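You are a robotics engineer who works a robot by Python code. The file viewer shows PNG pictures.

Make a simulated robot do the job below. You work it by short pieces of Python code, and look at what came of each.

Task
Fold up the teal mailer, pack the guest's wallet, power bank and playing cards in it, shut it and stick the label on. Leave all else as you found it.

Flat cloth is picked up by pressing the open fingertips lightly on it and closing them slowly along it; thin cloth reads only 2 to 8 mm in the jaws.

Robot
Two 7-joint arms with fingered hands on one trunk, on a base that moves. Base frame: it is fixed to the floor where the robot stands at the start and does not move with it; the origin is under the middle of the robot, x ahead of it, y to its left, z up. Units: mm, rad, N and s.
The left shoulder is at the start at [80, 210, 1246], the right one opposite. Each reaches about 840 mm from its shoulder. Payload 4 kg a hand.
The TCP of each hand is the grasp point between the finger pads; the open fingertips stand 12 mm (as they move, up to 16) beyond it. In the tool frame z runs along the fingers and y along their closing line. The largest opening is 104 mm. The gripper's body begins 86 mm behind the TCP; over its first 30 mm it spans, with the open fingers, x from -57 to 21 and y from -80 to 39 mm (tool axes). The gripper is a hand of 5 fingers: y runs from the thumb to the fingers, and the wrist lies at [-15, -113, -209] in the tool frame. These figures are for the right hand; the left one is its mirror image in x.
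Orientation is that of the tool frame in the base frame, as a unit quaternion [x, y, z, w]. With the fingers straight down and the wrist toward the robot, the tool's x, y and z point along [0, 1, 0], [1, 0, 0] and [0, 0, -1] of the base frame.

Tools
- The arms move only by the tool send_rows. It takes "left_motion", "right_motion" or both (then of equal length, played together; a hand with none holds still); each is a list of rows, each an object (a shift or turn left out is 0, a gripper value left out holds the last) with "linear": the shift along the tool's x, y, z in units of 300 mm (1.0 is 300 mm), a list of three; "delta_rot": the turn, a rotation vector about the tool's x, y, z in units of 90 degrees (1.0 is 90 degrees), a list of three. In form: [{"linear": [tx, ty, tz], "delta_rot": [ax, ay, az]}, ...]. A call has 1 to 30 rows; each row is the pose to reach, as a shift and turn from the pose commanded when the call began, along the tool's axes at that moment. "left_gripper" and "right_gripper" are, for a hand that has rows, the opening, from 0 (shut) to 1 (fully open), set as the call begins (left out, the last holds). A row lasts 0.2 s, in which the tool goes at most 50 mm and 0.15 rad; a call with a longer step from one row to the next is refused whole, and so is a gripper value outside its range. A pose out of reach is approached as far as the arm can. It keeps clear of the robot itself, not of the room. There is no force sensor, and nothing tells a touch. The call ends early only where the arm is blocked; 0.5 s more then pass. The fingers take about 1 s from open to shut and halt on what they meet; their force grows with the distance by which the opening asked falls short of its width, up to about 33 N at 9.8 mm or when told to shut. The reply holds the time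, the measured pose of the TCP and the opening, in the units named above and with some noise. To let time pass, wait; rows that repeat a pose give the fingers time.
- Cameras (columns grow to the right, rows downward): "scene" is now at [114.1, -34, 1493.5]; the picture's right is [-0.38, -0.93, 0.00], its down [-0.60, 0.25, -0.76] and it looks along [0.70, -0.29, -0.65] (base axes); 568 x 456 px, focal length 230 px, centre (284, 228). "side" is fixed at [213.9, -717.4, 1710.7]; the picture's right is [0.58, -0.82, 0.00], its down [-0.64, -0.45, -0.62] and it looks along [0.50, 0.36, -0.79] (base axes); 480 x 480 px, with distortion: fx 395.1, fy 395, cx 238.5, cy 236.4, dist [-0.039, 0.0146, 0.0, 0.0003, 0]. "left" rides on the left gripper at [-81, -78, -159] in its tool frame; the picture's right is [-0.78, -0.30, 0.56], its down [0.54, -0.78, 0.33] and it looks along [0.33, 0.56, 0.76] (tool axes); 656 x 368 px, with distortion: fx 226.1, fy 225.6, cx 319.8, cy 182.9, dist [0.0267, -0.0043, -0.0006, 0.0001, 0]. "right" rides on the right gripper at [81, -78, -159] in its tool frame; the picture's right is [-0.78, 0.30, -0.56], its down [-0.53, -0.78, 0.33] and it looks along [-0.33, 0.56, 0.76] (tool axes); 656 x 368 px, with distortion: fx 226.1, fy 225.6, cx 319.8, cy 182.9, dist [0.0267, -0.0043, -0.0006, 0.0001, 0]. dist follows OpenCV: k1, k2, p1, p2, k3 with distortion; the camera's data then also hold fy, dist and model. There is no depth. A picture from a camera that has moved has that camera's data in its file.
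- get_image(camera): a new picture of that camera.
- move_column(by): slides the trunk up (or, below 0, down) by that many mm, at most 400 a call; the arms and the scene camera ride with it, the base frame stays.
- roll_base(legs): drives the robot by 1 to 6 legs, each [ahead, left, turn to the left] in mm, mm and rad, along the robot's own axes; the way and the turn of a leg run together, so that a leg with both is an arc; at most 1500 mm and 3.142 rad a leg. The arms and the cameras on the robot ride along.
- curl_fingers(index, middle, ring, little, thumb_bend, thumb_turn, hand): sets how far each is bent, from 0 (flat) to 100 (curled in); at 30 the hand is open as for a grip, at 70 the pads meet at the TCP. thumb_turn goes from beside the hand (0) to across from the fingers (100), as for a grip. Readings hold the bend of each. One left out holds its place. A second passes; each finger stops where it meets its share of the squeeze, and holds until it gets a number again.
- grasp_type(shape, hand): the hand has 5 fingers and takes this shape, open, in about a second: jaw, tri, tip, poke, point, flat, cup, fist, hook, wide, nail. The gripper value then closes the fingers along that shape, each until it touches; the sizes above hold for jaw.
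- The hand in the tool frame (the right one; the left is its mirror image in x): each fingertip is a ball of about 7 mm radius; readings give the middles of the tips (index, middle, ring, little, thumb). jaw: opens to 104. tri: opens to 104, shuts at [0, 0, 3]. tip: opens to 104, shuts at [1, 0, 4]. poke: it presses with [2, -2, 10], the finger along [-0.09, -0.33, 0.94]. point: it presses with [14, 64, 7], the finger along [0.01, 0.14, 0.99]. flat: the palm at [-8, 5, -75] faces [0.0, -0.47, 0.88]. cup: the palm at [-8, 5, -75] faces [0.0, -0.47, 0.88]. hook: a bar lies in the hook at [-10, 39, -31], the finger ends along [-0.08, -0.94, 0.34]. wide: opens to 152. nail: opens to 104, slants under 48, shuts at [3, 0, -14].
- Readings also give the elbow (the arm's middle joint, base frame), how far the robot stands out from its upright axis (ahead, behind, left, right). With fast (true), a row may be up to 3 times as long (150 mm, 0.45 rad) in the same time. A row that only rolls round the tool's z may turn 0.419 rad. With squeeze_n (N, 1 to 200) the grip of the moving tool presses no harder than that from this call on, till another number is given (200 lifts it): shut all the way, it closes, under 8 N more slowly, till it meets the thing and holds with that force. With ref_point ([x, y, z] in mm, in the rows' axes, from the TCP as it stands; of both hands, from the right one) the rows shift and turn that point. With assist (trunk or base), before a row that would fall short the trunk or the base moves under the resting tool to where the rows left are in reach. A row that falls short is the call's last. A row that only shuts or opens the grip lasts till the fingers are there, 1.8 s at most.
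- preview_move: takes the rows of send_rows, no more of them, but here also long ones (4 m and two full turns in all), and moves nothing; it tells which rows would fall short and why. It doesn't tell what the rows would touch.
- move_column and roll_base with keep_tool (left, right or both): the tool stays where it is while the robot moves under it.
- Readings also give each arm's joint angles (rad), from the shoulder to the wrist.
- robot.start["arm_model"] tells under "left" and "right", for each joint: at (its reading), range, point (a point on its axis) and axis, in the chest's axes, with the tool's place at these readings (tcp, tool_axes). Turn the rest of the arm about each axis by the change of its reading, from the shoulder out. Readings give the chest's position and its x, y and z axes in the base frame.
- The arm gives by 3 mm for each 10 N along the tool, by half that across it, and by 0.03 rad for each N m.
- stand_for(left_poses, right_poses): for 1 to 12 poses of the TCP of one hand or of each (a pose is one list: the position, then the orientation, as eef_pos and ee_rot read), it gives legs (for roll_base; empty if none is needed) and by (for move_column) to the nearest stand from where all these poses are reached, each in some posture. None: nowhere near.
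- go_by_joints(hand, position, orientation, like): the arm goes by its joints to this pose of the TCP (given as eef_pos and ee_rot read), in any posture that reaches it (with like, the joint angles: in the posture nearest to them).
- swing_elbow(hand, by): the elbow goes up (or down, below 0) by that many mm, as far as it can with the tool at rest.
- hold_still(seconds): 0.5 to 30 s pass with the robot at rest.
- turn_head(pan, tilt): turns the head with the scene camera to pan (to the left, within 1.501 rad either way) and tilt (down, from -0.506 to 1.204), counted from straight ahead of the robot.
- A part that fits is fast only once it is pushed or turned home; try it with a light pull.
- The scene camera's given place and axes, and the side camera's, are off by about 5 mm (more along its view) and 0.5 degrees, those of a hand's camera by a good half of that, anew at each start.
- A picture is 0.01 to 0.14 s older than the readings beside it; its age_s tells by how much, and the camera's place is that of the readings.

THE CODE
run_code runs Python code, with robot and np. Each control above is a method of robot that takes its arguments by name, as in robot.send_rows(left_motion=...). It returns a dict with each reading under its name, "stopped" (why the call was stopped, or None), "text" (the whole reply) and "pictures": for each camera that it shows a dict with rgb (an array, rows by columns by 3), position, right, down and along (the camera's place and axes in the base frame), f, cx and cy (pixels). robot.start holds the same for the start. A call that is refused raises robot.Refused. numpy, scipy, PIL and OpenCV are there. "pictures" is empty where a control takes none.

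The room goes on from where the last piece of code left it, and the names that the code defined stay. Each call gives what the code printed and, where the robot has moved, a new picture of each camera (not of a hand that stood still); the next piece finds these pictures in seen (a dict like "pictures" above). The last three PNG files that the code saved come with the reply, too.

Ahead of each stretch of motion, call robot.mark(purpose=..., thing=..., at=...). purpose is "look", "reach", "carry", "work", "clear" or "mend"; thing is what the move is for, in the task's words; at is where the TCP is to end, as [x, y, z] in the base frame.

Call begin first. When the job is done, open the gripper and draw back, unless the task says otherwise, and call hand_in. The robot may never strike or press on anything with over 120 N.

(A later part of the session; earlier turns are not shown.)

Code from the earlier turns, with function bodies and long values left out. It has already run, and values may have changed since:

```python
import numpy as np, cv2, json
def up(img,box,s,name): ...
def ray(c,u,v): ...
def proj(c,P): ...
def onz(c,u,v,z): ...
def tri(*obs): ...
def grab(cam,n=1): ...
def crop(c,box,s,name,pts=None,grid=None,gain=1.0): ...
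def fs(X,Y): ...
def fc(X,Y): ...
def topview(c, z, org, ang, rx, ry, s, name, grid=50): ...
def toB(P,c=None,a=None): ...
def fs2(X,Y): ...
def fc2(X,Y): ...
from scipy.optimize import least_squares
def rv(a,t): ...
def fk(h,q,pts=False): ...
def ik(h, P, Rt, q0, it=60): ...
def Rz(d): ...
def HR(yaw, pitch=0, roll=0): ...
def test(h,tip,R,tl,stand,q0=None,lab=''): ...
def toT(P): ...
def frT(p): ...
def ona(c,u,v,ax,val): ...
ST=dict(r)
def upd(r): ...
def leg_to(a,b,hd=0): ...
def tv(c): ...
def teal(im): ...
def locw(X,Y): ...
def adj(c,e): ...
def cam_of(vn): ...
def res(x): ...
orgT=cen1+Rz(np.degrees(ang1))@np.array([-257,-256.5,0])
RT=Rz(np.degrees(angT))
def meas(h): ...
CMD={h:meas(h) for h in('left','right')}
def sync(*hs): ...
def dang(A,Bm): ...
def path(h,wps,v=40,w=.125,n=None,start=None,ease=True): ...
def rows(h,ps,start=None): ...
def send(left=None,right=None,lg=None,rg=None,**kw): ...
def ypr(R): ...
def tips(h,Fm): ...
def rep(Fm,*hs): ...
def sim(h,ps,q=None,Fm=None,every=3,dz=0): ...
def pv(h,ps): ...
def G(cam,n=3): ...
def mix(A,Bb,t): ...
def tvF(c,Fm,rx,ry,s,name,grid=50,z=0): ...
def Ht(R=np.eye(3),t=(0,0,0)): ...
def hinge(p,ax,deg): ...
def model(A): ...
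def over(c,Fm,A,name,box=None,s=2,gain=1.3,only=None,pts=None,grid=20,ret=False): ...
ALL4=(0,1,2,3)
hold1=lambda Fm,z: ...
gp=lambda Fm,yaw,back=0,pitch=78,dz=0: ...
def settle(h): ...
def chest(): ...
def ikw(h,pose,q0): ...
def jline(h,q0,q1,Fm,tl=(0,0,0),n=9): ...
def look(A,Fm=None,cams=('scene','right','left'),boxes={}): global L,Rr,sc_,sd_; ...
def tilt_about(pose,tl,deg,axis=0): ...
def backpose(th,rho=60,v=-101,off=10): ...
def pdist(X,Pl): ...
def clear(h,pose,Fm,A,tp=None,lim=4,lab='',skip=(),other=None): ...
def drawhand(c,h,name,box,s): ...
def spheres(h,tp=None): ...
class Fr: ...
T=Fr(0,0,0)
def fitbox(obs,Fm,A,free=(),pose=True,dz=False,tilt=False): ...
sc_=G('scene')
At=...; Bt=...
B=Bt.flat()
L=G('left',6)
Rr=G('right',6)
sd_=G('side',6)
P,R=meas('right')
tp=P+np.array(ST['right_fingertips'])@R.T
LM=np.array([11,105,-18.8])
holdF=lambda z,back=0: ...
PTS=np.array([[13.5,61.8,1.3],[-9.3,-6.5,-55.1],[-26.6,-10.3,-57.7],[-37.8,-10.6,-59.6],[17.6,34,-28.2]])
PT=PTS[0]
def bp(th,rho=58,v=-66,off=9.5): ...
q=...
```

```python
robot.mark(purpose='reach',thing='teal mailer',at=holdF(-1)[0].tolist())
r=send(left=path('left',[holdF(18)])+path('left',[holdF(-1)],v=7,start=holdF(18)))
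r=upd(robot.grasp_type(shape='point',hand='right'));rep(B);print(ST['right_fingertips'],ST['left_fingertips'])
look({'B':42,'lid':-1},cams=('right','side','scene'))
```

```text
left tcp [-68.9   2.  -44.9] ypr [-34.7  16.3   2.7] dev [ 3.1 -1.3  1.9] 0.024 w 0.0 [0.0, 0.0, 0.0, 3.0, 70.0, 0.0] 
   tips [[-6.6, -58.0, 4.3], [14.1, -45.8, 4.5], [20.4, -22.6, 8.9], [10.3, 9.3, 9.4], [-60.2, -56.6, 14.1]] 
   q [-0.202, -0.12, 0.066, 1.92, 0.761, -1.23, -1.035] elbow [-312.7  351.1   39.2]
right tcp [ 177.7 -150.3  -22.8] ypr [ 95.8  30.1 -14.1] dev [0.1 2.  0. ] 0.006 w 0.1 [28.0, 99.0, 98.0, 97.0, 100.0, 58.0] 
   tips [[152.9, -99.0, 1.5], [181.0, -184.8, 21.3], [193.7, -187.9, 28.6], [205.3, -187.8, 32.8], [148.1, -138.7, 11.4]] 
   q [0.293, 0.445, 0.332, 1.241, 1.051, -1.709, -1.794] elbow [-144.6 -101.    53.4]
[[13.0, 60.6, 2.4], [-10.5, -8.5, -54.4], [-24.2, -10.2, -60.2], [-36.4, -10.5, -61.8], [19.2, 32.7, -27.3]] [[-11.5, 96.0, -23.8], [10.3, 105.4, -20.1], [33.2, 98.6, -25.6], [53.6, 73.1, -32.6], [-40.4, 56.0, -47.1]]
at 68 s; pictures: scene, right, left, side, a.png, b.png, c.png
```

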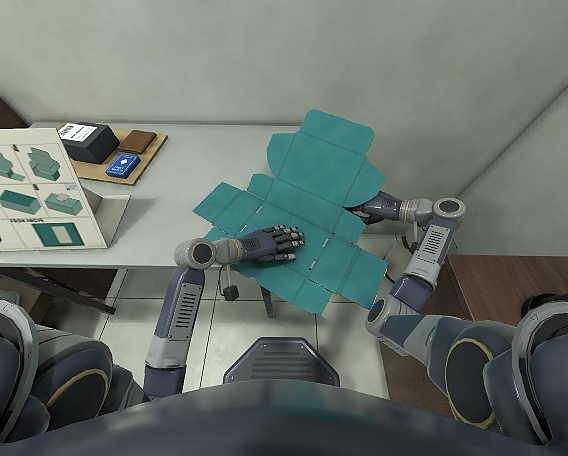

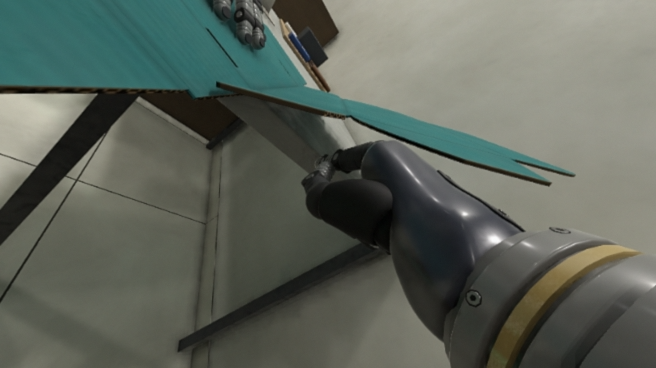

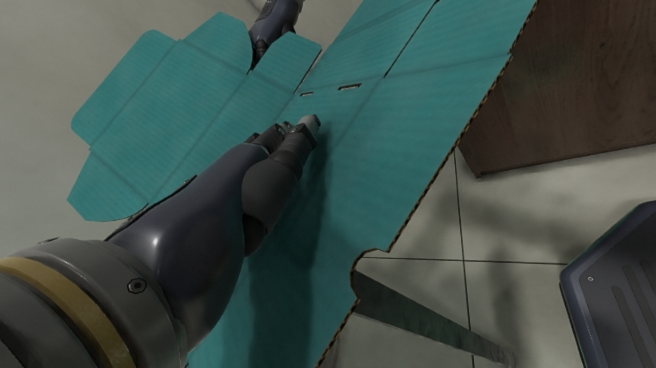

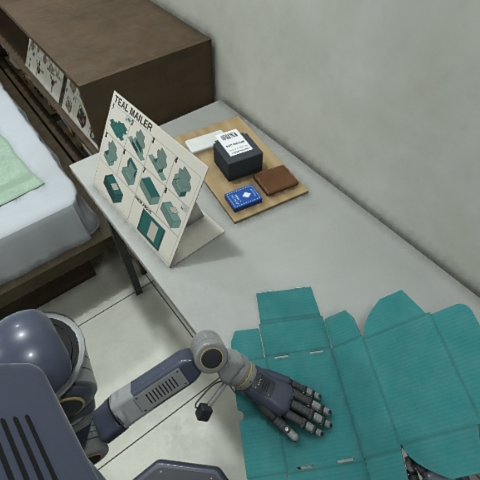

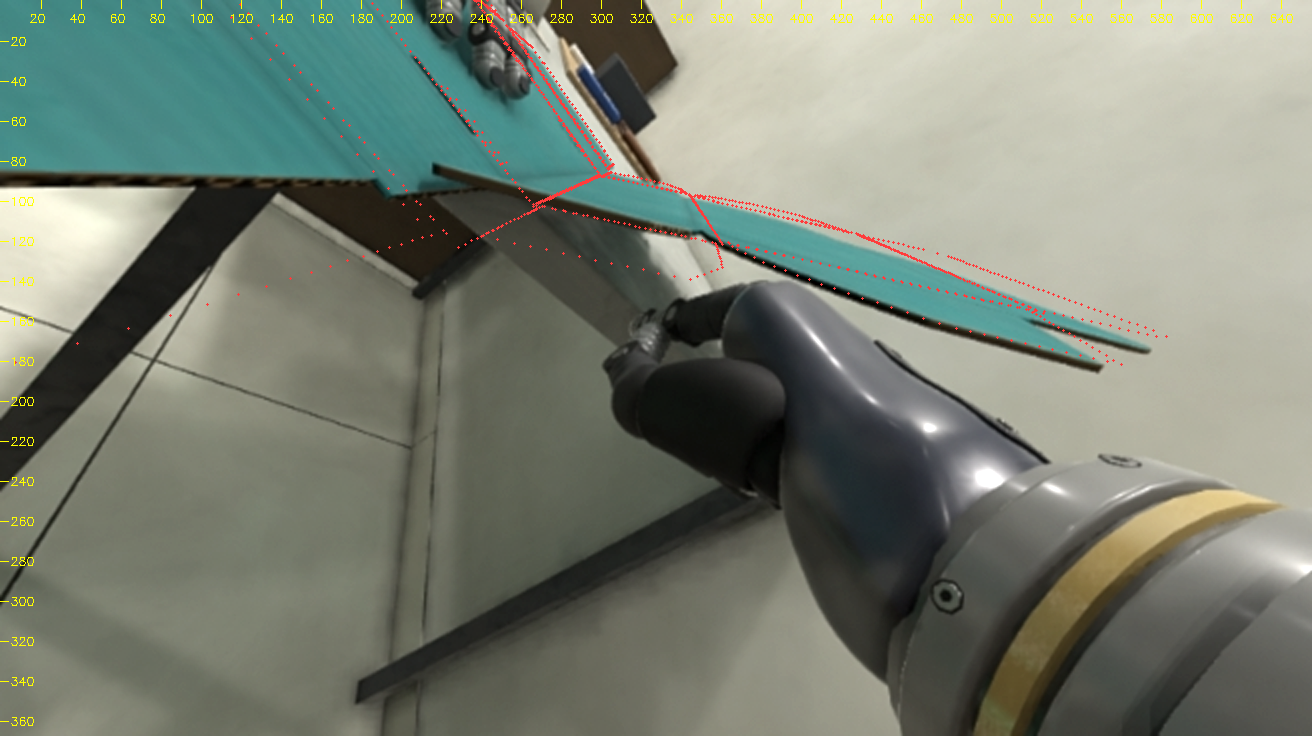

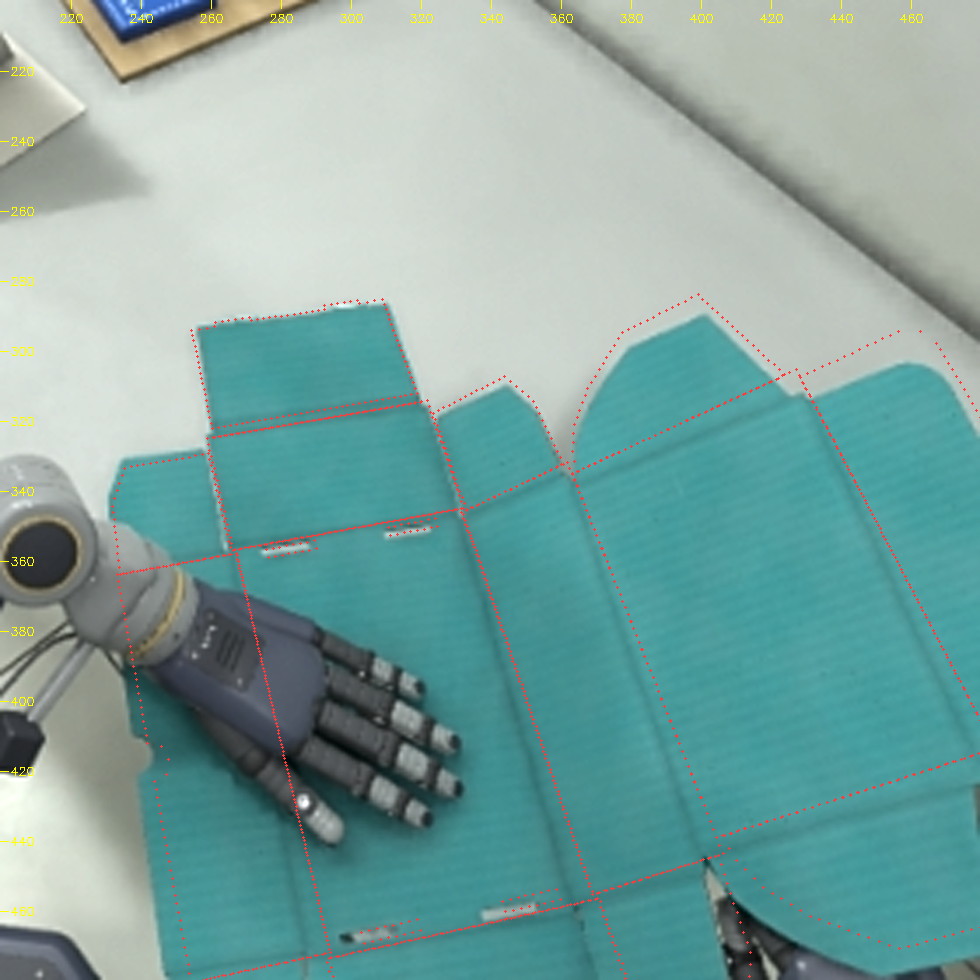

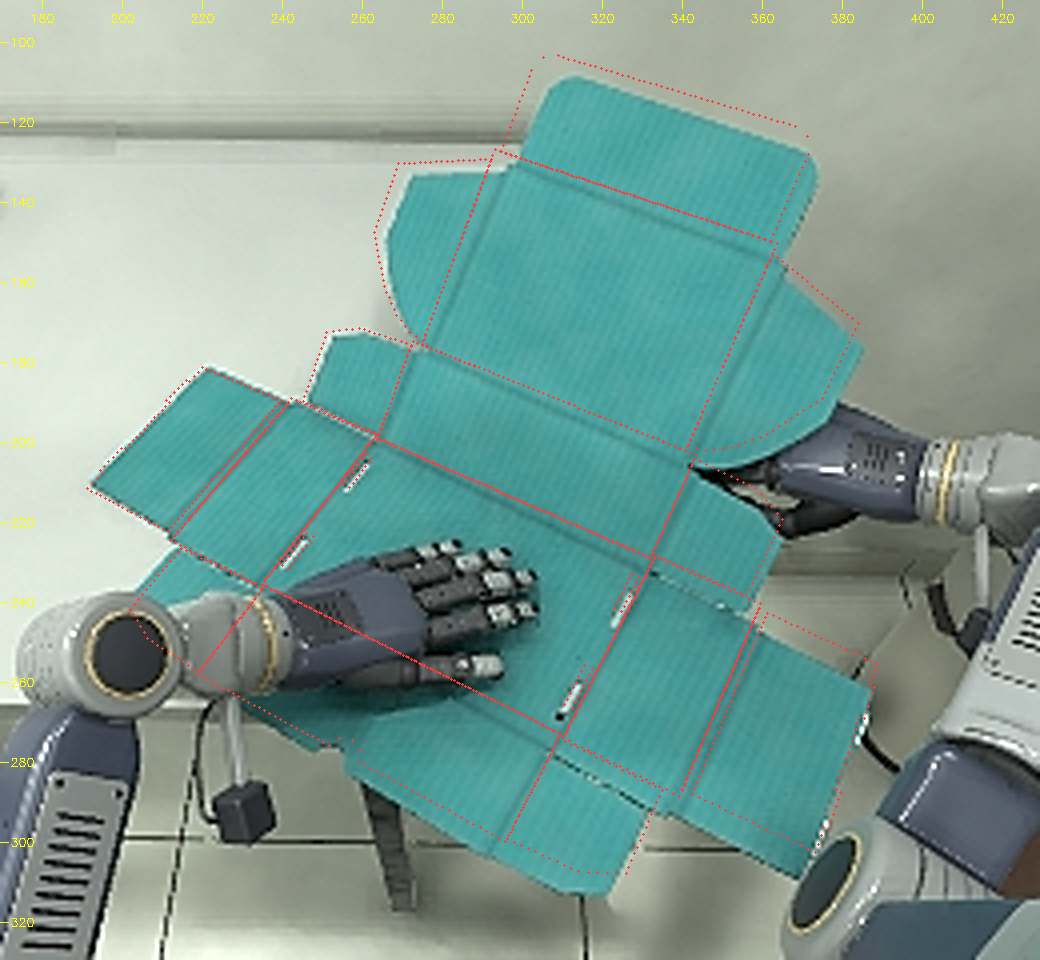

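```python
L=G('left')
B,A=fitbox([(L,(306.5,94.7),'slotR1',ALL4),(L,(350,87.3),'slotR-1',ALL4),(L,(510,54),'F',1),(sd_,(310.3,286),'iL',10),(sd_,(256,292.5),'iL',1),(sd_,(401,289),'fL',5),(sd_,(429.5,311.5),'lid',2),(sd_,(362.5,336),'lid',3),(sd_,(316,351),'slotL1',ALL4),(sd_,(281,356),'slotL-1',ALL4),(sd_,(344.5,460),'slotR1',ALL4),(sd_,(305,467),'slotR-1',ALL4),(L,(219,12),'fR',5),(L,(178,42),'lid',1),(Rr,(550,183),'fR',5),(sc_,(385,176.5),'fR',5)],B,{'B':38},free=['B','lid'])
clear('right',meas('right'),B,A,lim=12)
over(Rr,B,A,'a.png')
```

```text
Fr(98.8,130.8,-30.1,z-0.0,rx0.0,ry0.0) {'B': 46.0, 'lid': -12.6} res [-1.1, 0.1, -1.0, 0.4, 1.0, -0.1, -0.2, -0.4, -0.8, -0.0, 0.2, -0.6, -0.8, -0.2, -1.6, 0.4, 0.1, -0.5, -0.0, -0.4, 1.1, -1.7, -0.2, -1.7, -0.5, 0.8, 2.0, -0.5, 1.6, 0.8, -0.3, -0.8]
 {}
at 68 s; pictures: a.png
```

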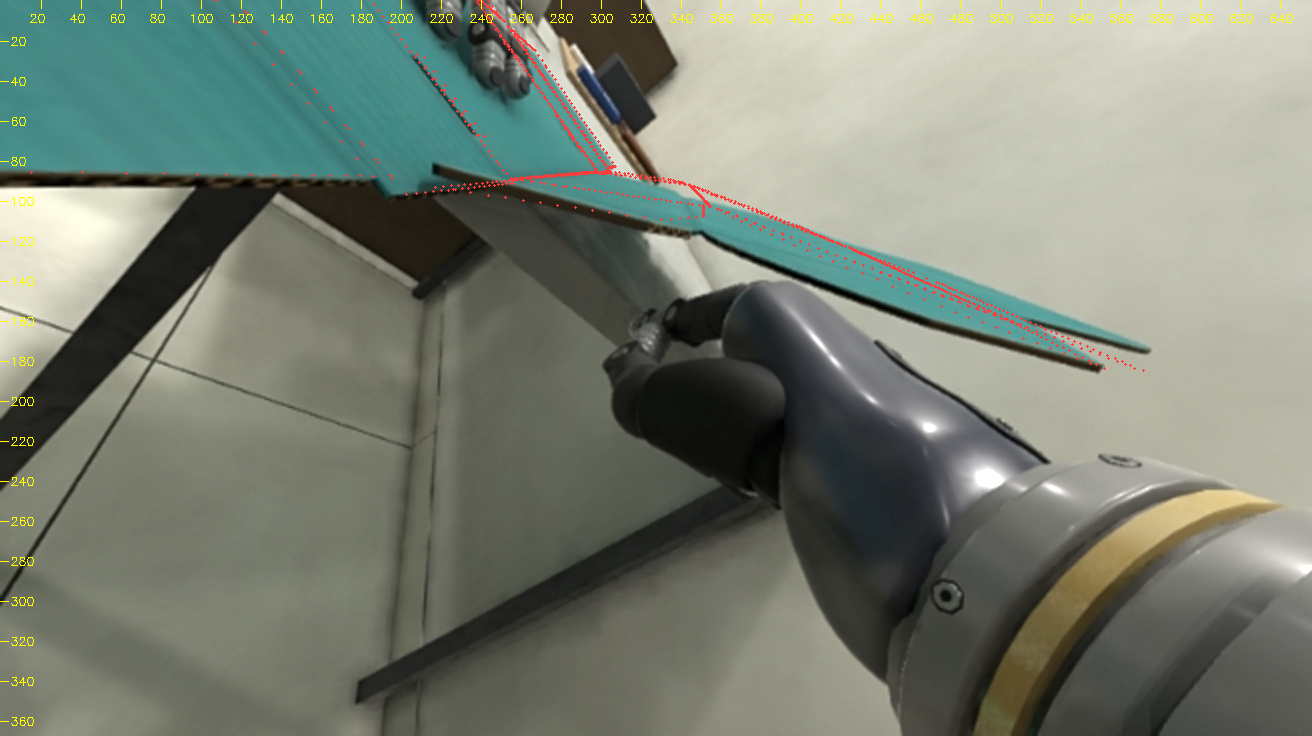

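```python
sync('right')
robot.mark(purpose='work',thing='teal mailer back wall',at=bp(172)[0].tolist())
p1=path('right',[bp(34,v=-70)],v=25)
p2=path('right',[bp(t) for t in range(40,121,10)],v=13,w=.08,start=p1[-1])
sim('right',p1+p2,every=4);pv('right',p1+p2)
clear('left',meas('left'),B,{'B':125},lim=10,skip=('base',))
r=send(right=p1+p2);rep(B);print(ST['right_fingertips'])
look({'B':120},cams=('right','side','left'))
```

```text
0 err 0 0.00 [0.3, 0.47, 0.33, 1.17, 1.08, -1.73, -1.82] el [-137. -105.   58.] wr [ 108. -275.   93.]
4 err 0 0.00 [0.32, 0.68, 0.32, 0.63, 1.21, -1.91, -2.06] el [ -86. -126.   90.] wr [ 169. -273.   28.]
8 err 0 0.00 [0.24, 0.56, 0.34, 0.98, 1.23, -1.9, -1.88] el [-112. -105.   70.] wr [ 147. -256.   73.]
12 err 0 0.00 [0.16, 0.34, 0.32, 1.54, 1.14, -1.82, -1.62] el [-171.  -84.   45.] wr [  76. -216.  152.]
14 err 0 0.00 [0.13, 0.29, 0.3, 1.66, 1.08, -1.82, -1.51] el [-185.  -80.   41.] wr [  60. -199.  169.]
every row is in reach
right fingertips at the last pose, as now bent (base frame): [[485.0, -799.0, 896.0], [458.0, -883.0, 922.0], [468.0, -893.0, 928.0], [478.0, -900.0, 933.0], [459.0, -827.0, 909.0]]
 {'thM:F': 6, 'thD:F': 8, 'idxD:table': -1, 'midD:table': -1, 'ringD:table': 4, 'litD:table': 4}
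left tcp [-63.4  -1.4 -43. ] ypr [-32.7  16.8   3. ] dev [ 0.9 -1.1  3.8] 0.032 w 95.8 [0.0, 0.0, 0.0, 2.0, 70.0, 0.0] 
   tips [[0.5, -59.2, 6.9], [20.9, -47.2, 6.3], [26.2, -22.8, 11.7], [15.8, 9.4, 13.7], [-53.3, -59.6, 16.1]] 
   q [-0.201, -0.124, 0.068, 1.92, 0.771, -1.227, -1.047] elbow [-314.5  348.3   37.6]
right tcp [  89.7 -118.4   33.4] ypr [106.3  26.3 -12.3] dev [-0.1 -4.1  2.1] 0.006 w 96.4 [29.0, 100.0, 100.0, 100.0, 98.0, 87.0] 
   tips [[56.9, -68.8, 57.9], [98.0, -149.7, 82.0], [113.2, -149.6, 89.0], [124.6, -148.4, 95.7], [61.2, -111.2, 66.4]] 
   q [0.138, 0.291, 0.304, 1.676, 1.086, -1.826, -1.503] elbow [-187.3  -78.9   44.2]
[[12.0, 63.2, 0.4], [-9.5, -7.9, -57.1], [-25.3, -10.0, -62.3], [-37.7, -10.0, -66.9], [17.8, 30.0, -27.1]]
at 71 s; pictures: scene, right, left, side, a.png, b.png, c.png
```

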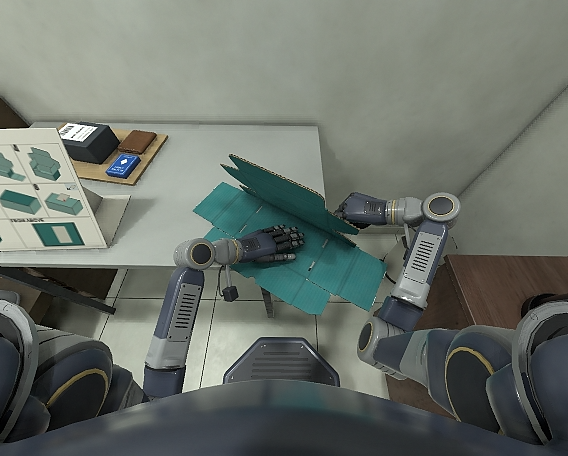

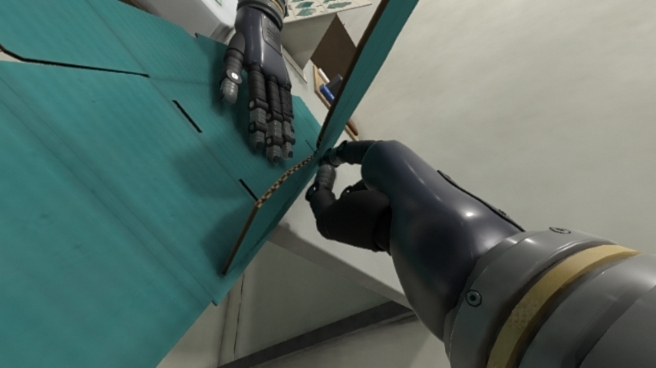

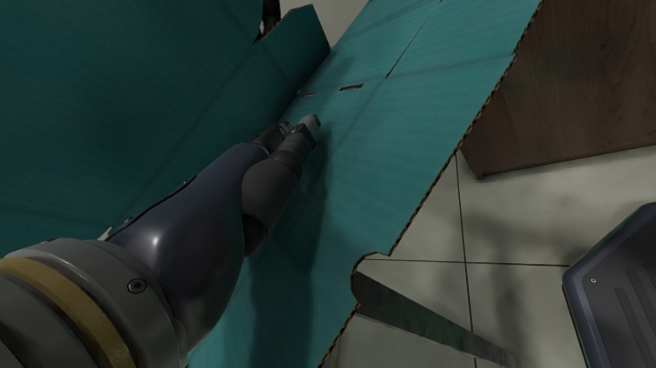

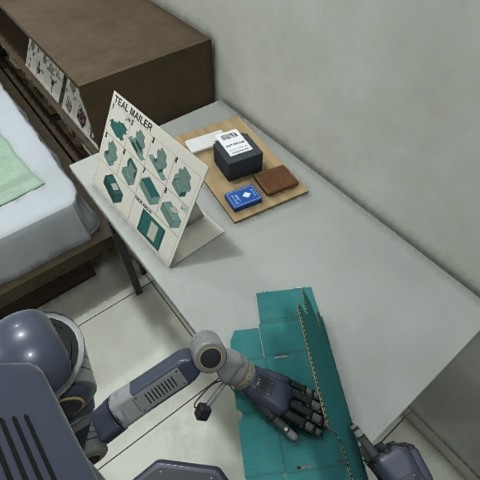

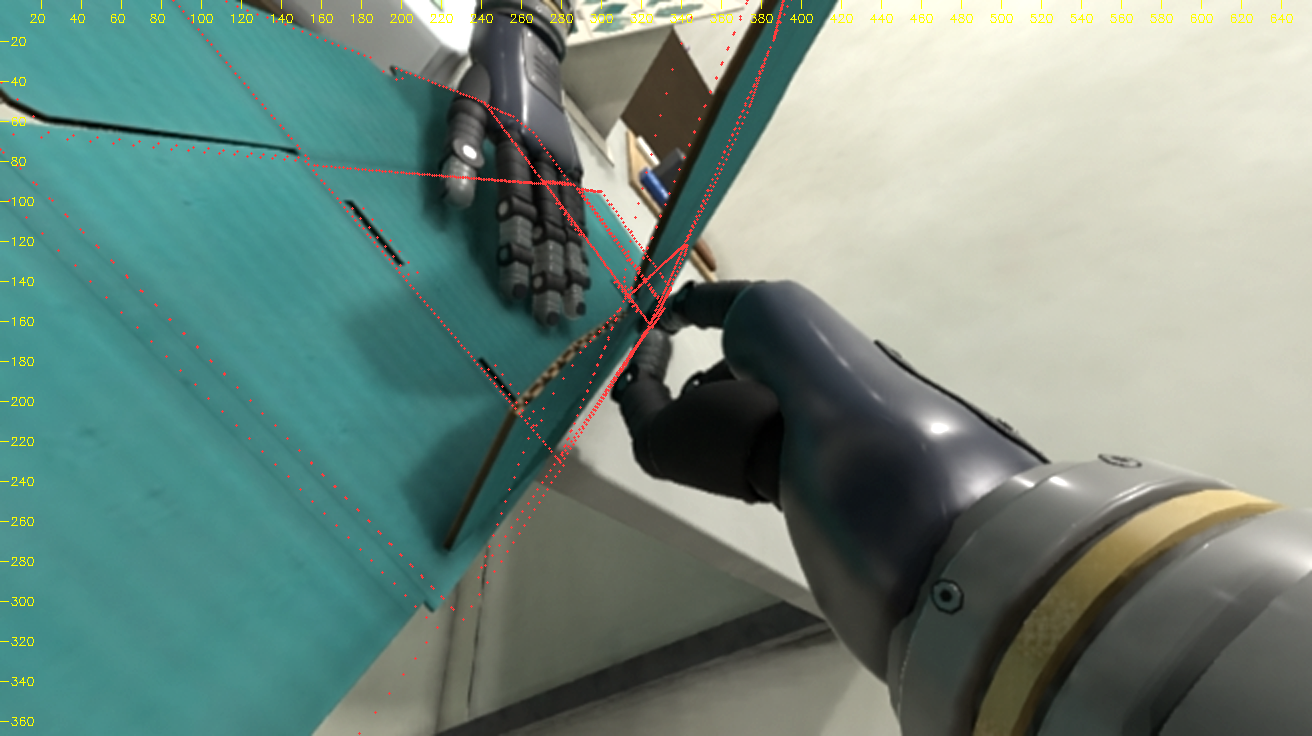

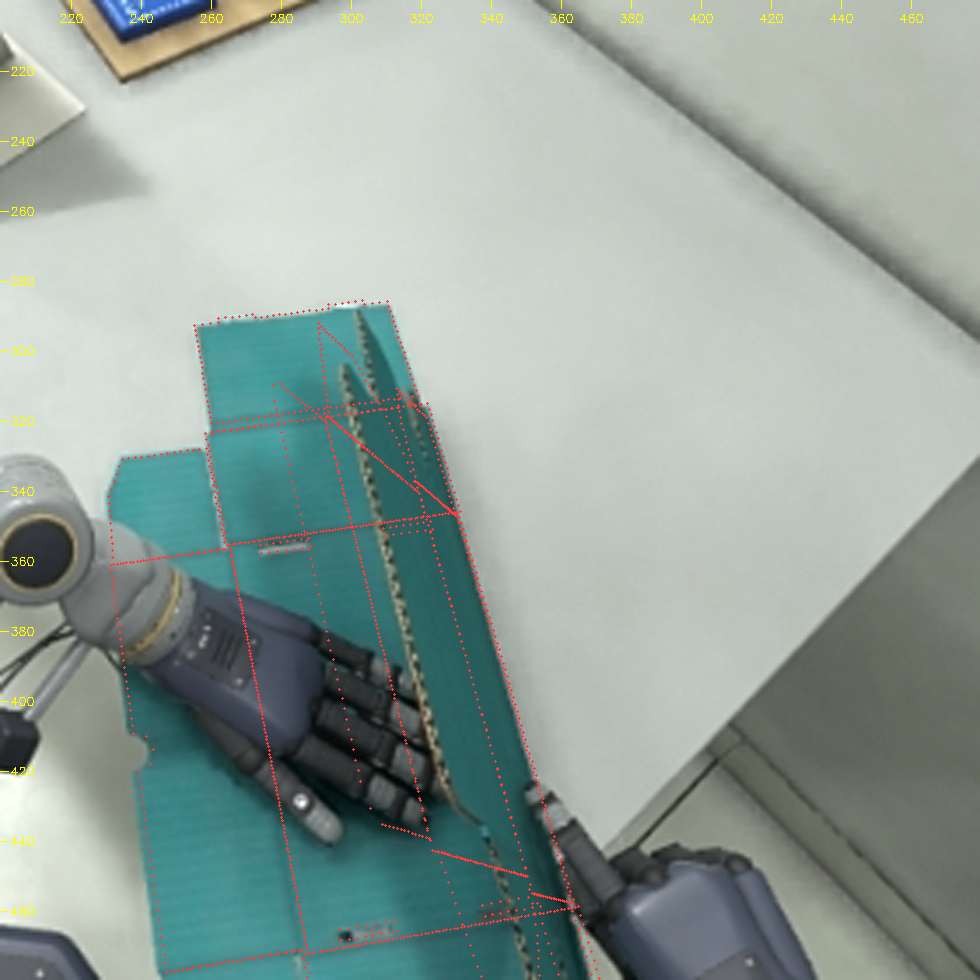

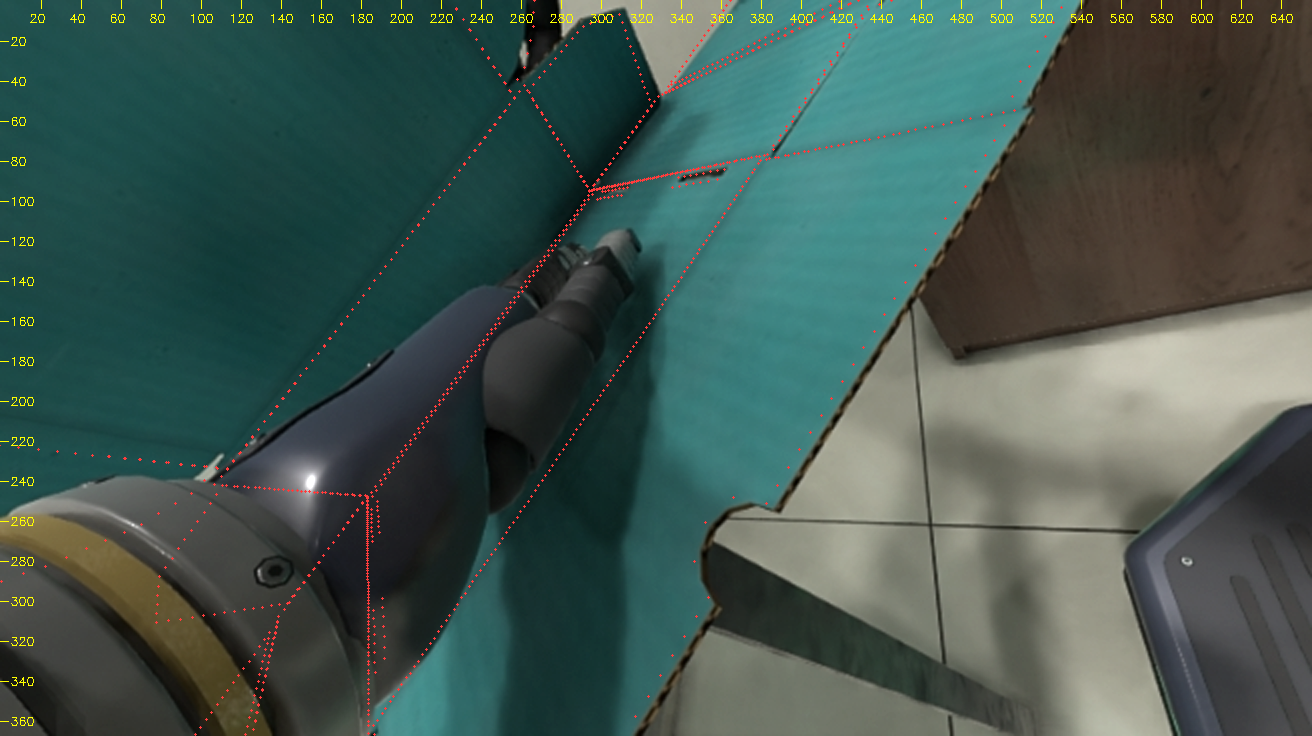

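```python
for th in(135,142,150): clear('left',meas('left'),B,{'B':th},lim=12,skip=('base','F'),lab=th)
r=send(right=path('right',[bp(t) for t in (130,140)],v=10,w=.08));rep(B,'right')
P,R=CMD['left']
out=B.pose((-40,235,45),-50,15,3,LM)
pL=path('left',[(P+[0,0,17],R),B.pose((-25,60,22),-42,15,3,LM),out],v=35)
for p in pL: clear('left',p,B,{'B':138},lim=12,skip=('base','F'))
sim('left',pL)
```

```text
135 {'idxD:table': 2, 'midD:table': 1, 'ringD:table': 7, 'litD:table': 9}
142 {'ringD:B': 11, 'idxD:table': 2, 'midD:table': 1, 'ringD:table': 7, 'litD:table': 9}
150 {'midD:B': 12, 'ringP:B': 11, 'ringD:B': 4, 'litP:B': 11, 'litD:B': 8, 'ringP:lid': 11, 'ringD:lid': 10, 'litP:lid': 8, 'litD:lid': 8, 'palm:lid': 9, 'flange:lid': 10, 'flange:tuck': -1, 'wrist:tuck': -24, 'idxD:table': 2, 'midD:table': 1, 'ringD:table': 7, 'litD:table': 9}
right tcp [  70.3 -120.6   27.6] ypr [104.8  21.8  -9.7] dev [ 0.8 -2.9  2.9] 0.006 w 0.0 [28.0, 100.0, 100.0, 100.0, 98.0, 87.0] 
   tips [[36.7, -68.6, 49.5], [78.5, -147.9, 78.6], [93.9, -147.9, 85.2], [105.4, -146.6, 91.5], [42.9, -109.4, 60.4]] 
   q [0.106, 0.23, 0.279, 1.78, 1.018, -1.806, -1.407] elbow [-203.6  -77.7   38.8]
 {'ringD:B': 6}
 {'ringD:B': 9}
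 {}
 {}
 {}
 {}
 {}
 {}
 {}
 {}
 {}
0 err 0 0.00 [-0.21, -0.09, 0.06, 1.96, 0.72, -1.29, -0.98] el [-305.  350.   37.] wr [-26. 311. 144.]
3 err 0 0.00 [-0.02, 0.07, 0.28, 1.83, 0.89, -1.69, -1.31] el [-255.  337.   33.] wr [ 12. 413. 148.]
6 err 0 0.00 [0.21, 0.36, 0.34, 1.54, 0.85, -1.98, -1.55] el [-172.  355.   46.] wr [ 61. 511. 156.]
9 err 0 0.00 [0.61, 0.67, -0.06, 1.12, 0.98, -1.97, -1.67] el [-120.  443.   86.] wr [123. 598. 170.]
10 err 0 0.00 [0.62, 0.73, -0.06, 1.03, 0.97, -1.97, -1.71] el [-110.  453.   97.] wr [134. 610. 172.]
at 72 s; pictures: scene, right, side
```

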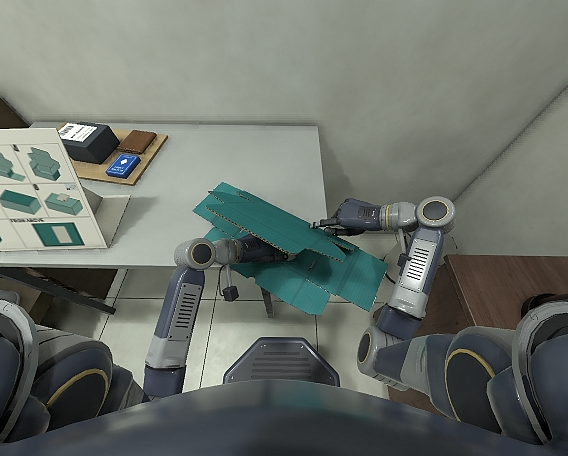

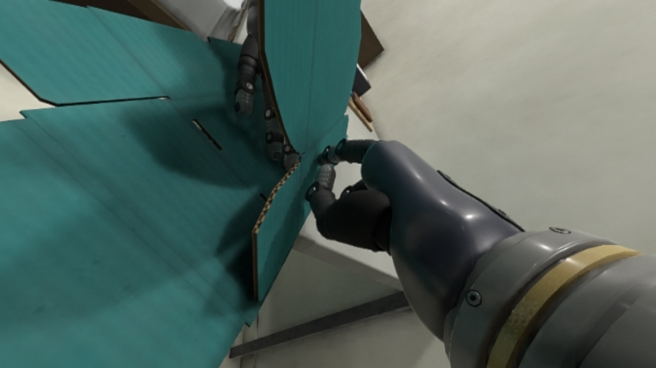

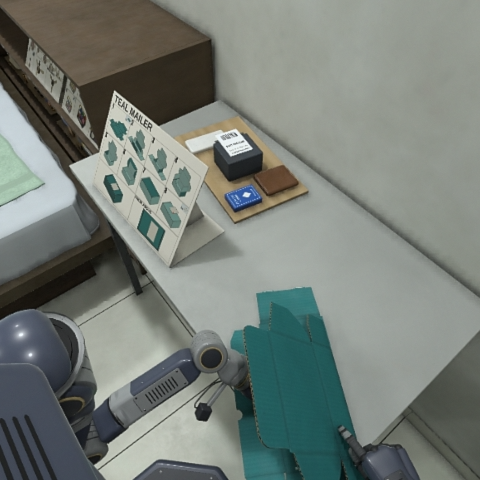

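```python
out=B.pose((-70,240,50),-14,12,3,LM)
pL=path('left',[(P+[0,0,17],R),B.pose((-30,60,24),-28,15,3,LM),out],v=35)
for p in pL[::2]: clear('left',p,B,{'B':140},lim=10,skip=('base','F'))
clear('left',out,B,{'B':176},lim=15);clear('left',out,B,{'B':160},lim=15)
sim('left',pL)
robot.mark(purpose='clear',thing='teal mailer',at=out[0].tolist())
r=send(left=pL);rep(B)
look({'B':138},cams=('right','side','left'))
```

```text
{'ringD:B': 4}
 {}
 {}
 {}
 {}
 {}
 {}
0 err 0 0.00 [-0.21, -0.09, 0.06, 1.96, 0.72, -1.29, -0.98] el [-305.  350.   37.] wr [-27. 311. 144.]
3 err 0 0.00 [-0.03, -0.1, 0.28, 1.98, 0.87, -1.51, -1.17] el [-307.  338.   37.] wr [-37. 405. 150.]
6 err 0 0.00 [0.12, 0.06, 0.46, 1.92, 0.86, -1.73, -1.25] el [-258.  333.   33.] wr [-38. 486. 169.]
9 err 0 0.00 [0.25, 0.27, 0.54, 1.8, 0.76, -1.87, -1.29] el [-194.  349.   40.] wr [-26. 547. 191.]
left tcp [-166.8  255.4    5.6] ypr [-14.1  12.    2.6] dev [ 1.2  0.1 -3.7] 0.006 w 95.8 [0.0, 0.0, 0.0, 3.0, 70.0, 0.0] 
   tips [[-83.7, 221.3, 49.5], [-68.5, 240.6, 47.2], [-70.9, 263.3, 52.6], [-90.8, 290.3, 54.9], [-133.7, 202.7, 61.4]] 
   q [0.272, 0.264, 0.52, 1.799, 0.766, -1.869, -1.286] elbow [-194.5  349.1   39.3]
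right tcp [  69.9 -119.2   25.8] ypr [105.1  21.5  -9.7] dev [ 0.3 -1.5  1.1] 0.002 w 0.0 [29.0, 100.0, 100.0, 100.0, 98.0, 87.0] 
   tips [[38.6, -67.9, 46.3], [78.1, -146.3, 76.9], [93.5, -146.1, 83.6], [105.0, -144.7, 89.9], [42.3, -108.0, 58.5]] 
   q [0.108, 0.23, 0.276, 1.778, 1.012, -1.812, -1.41] elbow [-203.6  -77.7   38.8]
at 76 s; pictures: scene, left, side, a.png, b.png, c.png
```

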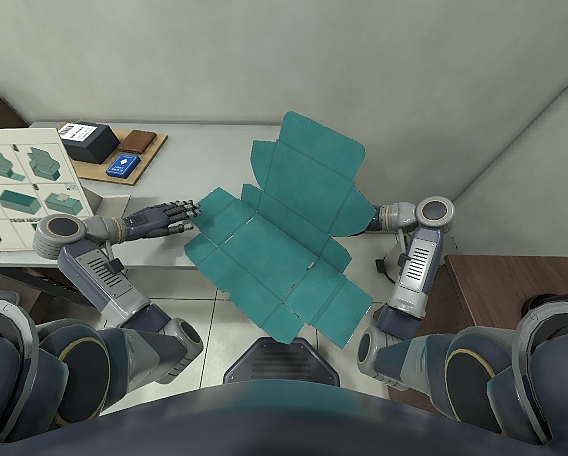

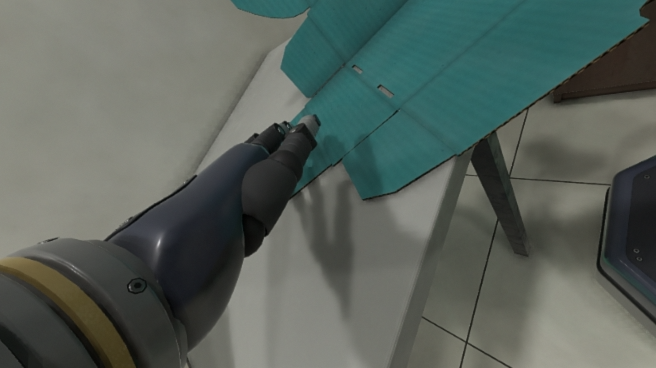

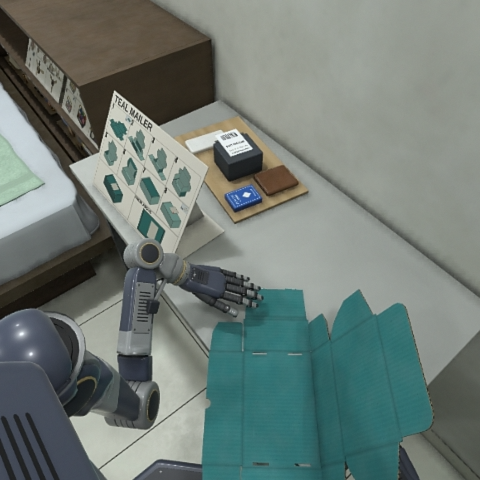

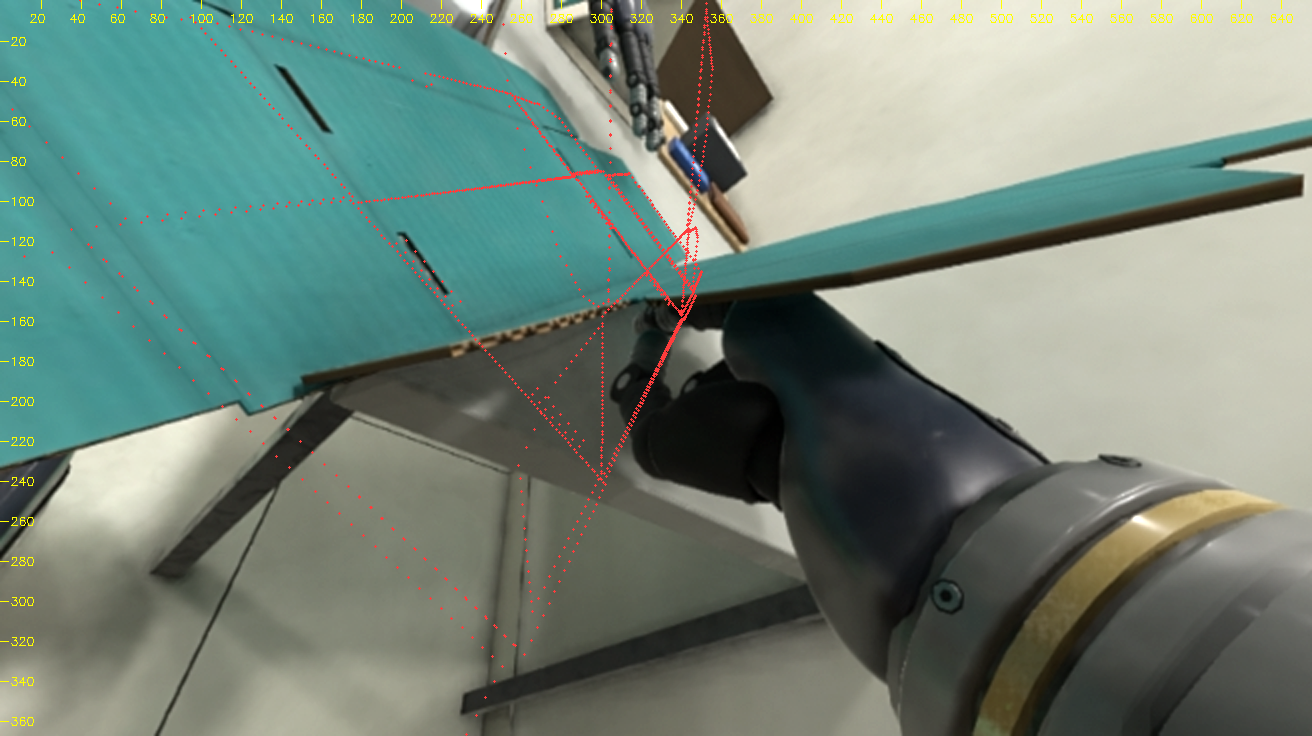

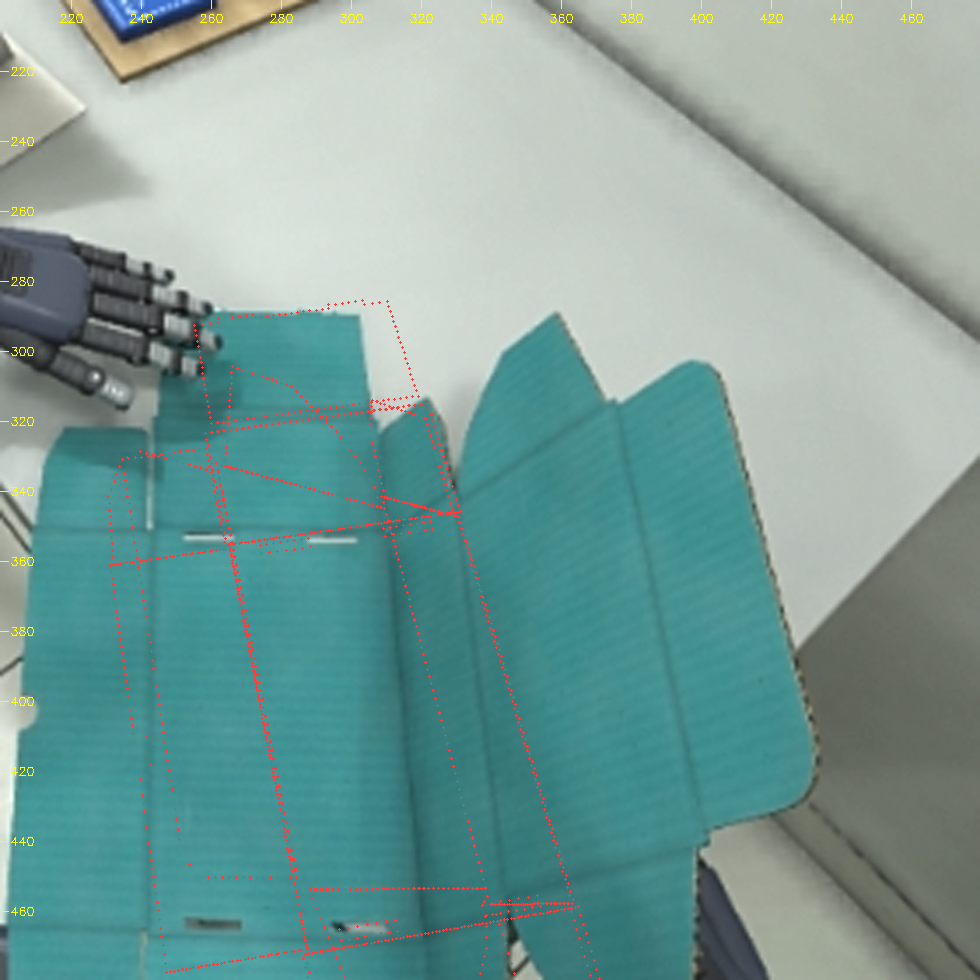

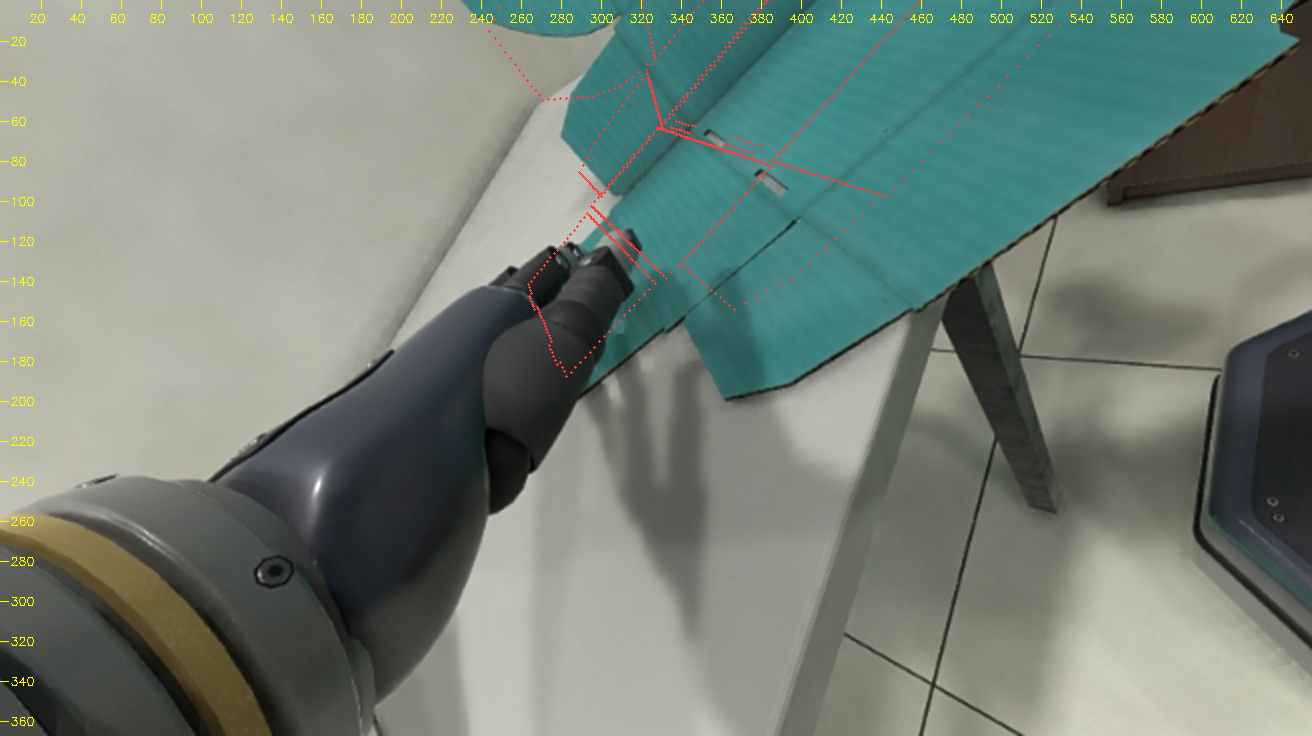

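```python
sc_=G('scene')
B,A=fitbox([(L,(357,68),'slotL1',ALL4),(L,(385,90.5),'slotL-1',ALL4),(L,(649,17),'F',6),(L,(362,199),'eFL',2),(L,(395,192),'eFL',3),(sd_,(302,289.5),'iL',10),(sd_,(358.5,288.5),'fL',5),(sd_,(375.3,313.5),'lid',2),(sd_,(402.5,436),'lid',1),(sd_,(294,353.8),'slotL1',ALL4),(sd_,(258.5,353),'slotL-1',ALL4),(sd_,(302,464.3),'slotR1',ALL4),(sd_,(260,463.3),'slotR-1',ALL4),(Rr,(650,91),'fR',5),(Rr,(151,49),'slotR-1',ALL4),(Rr,(211,131),'slotR1',ALL4),(sd_,(322,313.5),'eBL',2)],Fr(50,130,-40),{'B':68},free=['B','lid'])
over(sc_,B,A,'a.png',box=(160,90,460,370),s=4)
clear('right',meas('right'),B,A,lim=8);print(tips('right',B))
def com(A):
    m=0;c=np.zeros(3)
    for n,Pl in model(A).items():
        if n.startswith('slot'):continue
        for i in range(1,len(Pl)-1):
            ar=np.linalg.norm(np.cross(Pl[i]-Pl[0],Pl[i+1]-Pl[0]))/2;m+=ar;c+=ar*(Pl[0]+Pl[i]+Pl[i+1])/3
    return c/m
for th in(50,66,90,120): print(th,com({'B':th}),T.l(B.w(com({'B':th}))))
```

```text
Fr(44.8,173.0,-39.4,z-0.0,rx0.0,ry0.0) {'B': 56.4, 'lid': 17.5} res [-0.0, 0.9, 0.6, 0.7, 0.7, 2.9, 1.4, 0.6, 1.3, -0.6, -0.1, -0.9, -0.2, 0.3, -2.2, -0.5, -3.6, 3.5, 0.5, -0.7, -0.1, -0.6, -0.0, -1.0, -0.3, -0.8, 1.5, 0.8, 2.0, -1.9, 2.7, -0.3, 3.0, 0.1]
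 {'idxP:B': 3, 'idxD:B': -8, 'thD:B': 1, 'idxP:lid': -10, 'idxD:lid': -9, 'thD:lid': 1, 'palm:lid': 3, 'thD:eBR': 7, 'idxP:fR': -4, 'thD:fR': 6, 'palm:fR': -4}
[[ 117.7  -58.9   46.4]
 [ 169.4 -129.8   77. ]
 [ 184.5 -127.2   83.7]
 [ 195.7 -124.    90. ]
 [ 127.9  -97.9   58.6]]
50 [56.1 -0.1 46. ] [ 88.  137.3  46. ]
66 [41.8 -0.1 54.8] [ 77.  146.4  54.8]
90 [17.3 -0.1 59.8] [ 58.  162.   59.8]
120 [-12.8  -0.1  51.5] [ 34.8 181.1  51.5]
at 76 s; pictures: a.png
```

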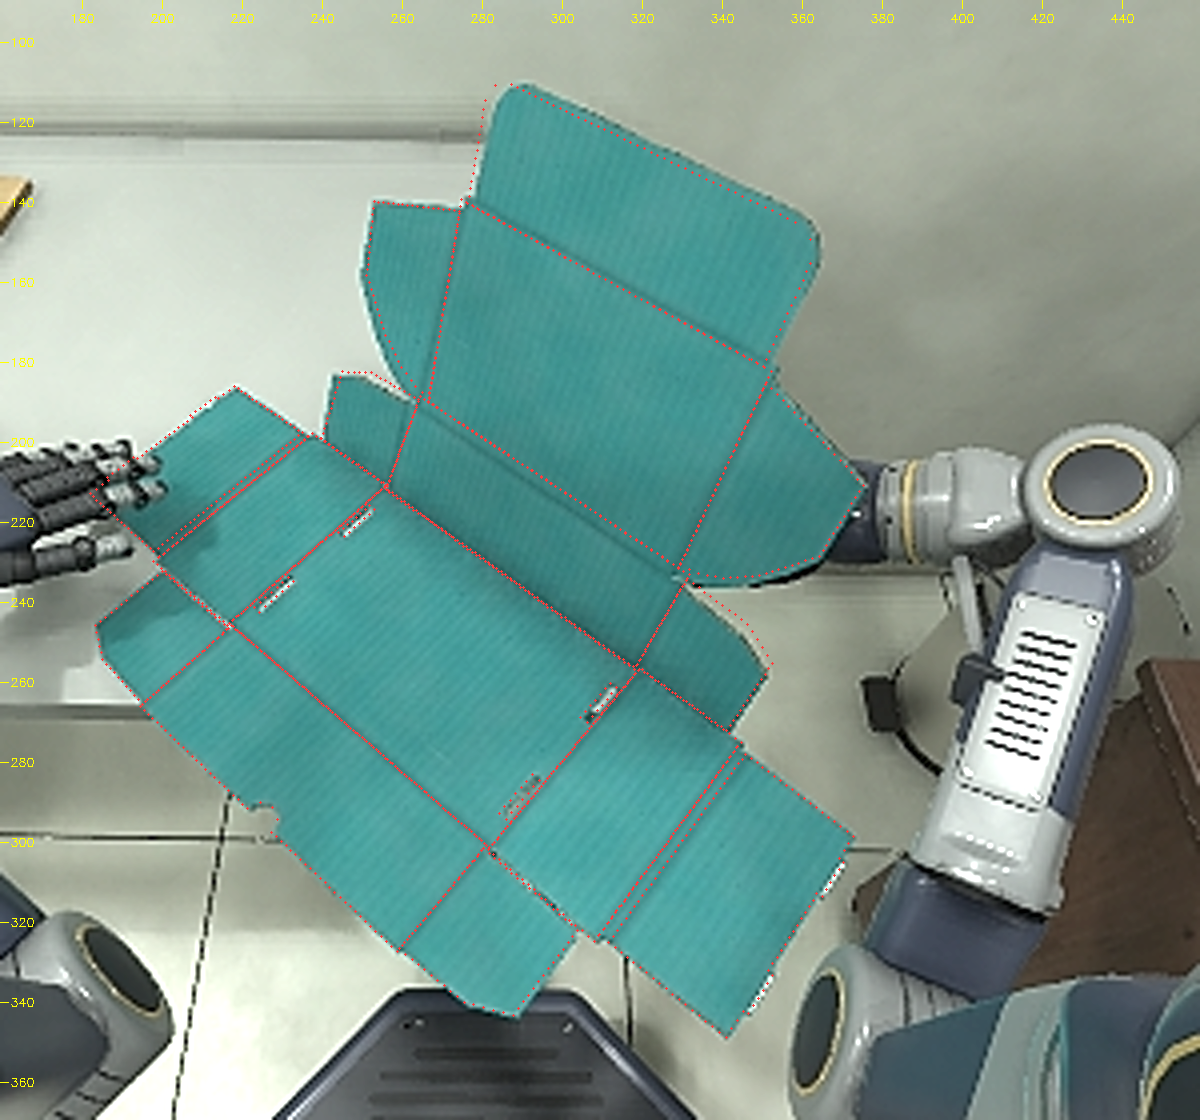

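```python
robot.mark(purpose='mend',thing='teal mailer',at=B.w([190,-200,60]).tolist())
r=upd(robot.move_column(by=50,keep_tool='both'));print(r['stopped']);sync();rep(B)
P,R=CMD['right']
w1=(P+B.R@np.array([38,-15,-8]),R)
w2=T.pose((175,-110,60),68,30,-10,PT)
pR=path('right',[w1,w2],v=22);sim('right',pR)
for p in pR[::2]: clear('right',p,B,{'B':50},lim=6)
```

```text
None
left tcp [-138.8  226.1    4.9] ypr [-4.7 12.   2.6] dev [0. 0. 0.] 0.000 w 95.8 [0.0, 0.0, 0.0, 3.0, 70.0, 0.0] 
   tips [[-51.2, 206.1, 48.8], [-39.3, 227.6, 46.6], [-45.4, 249.6, 51.9], [-69.4, 273.0, 54.3], [-97.5, 179.6, 60.7]] 
   q [0.239, 0.183, 0.543, 1.705, 0.773, -1.74, -1.395] elbow [-216.   341.8   86.3]
right tcp [ 156.5 -104.9   24.9] ypr [114.5  21.5  -9.7] dev [0. 0. 0.] 0.000 w 0.0 [29.0, 100.0, 100.0, 100.0, 98.0, 87.0] 
   tips [[116.8, -59.1, 44.8], [169.0, -130.3, 76.0], [184.2, -127.7, 82.7], [195.4, -124.5, 89.0], [127.6, -98.4, 57.6]] 
   q [0.091, 0.161, 0.286, 1.681, 1.002, -1.714, -1.548] elbow [-226.9  -76.6   81.8]
0 err 0 0.00 [0.11, 0.2, 0.3, 1.63, 0.99, -1.74, -1.58] el [-215.  -74.   83.] wr [  47. -190.  175.]
3 err 0 0.00 [0.23, 0.33, 0.35, 1.45, 0.98, -1.82, -1.7] el [-176.  -86.   91.] wr [  68. -245.  165.]
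6 err 0 0.00 [0.35, 0.46, 0.39, 1.25, 0.96, -1.88, -1.79] el [-141. -108.  104.] wr [  81. -304.  157.]
9 err 0 0.00 [0.46, 0.59, 0.41, 1.08, 0.95, -1.91, -1.84] el [-114. -134.  122.] wr [  89. -353.  158.]
 {'idxP:B': 4, 'idxD:B': -6, 'thD:B': 2, 'idxP:lid': -6, 'idxD:lid': -9, 'midP:lid': -7, 'ringP:lid': 2, 'thD:lid': 2, 'palm:lid': -3, 'idxP:fR': -6, 'midP:fR': -7, 'ringP:fR': 3, 'thM:fR': -8, 'thD:fR': 3, 'palm:fR': -17, 'flange:fR': 5}
 {}
 {}
 {}
 {}
at 77 s; pictures: scene, side
```

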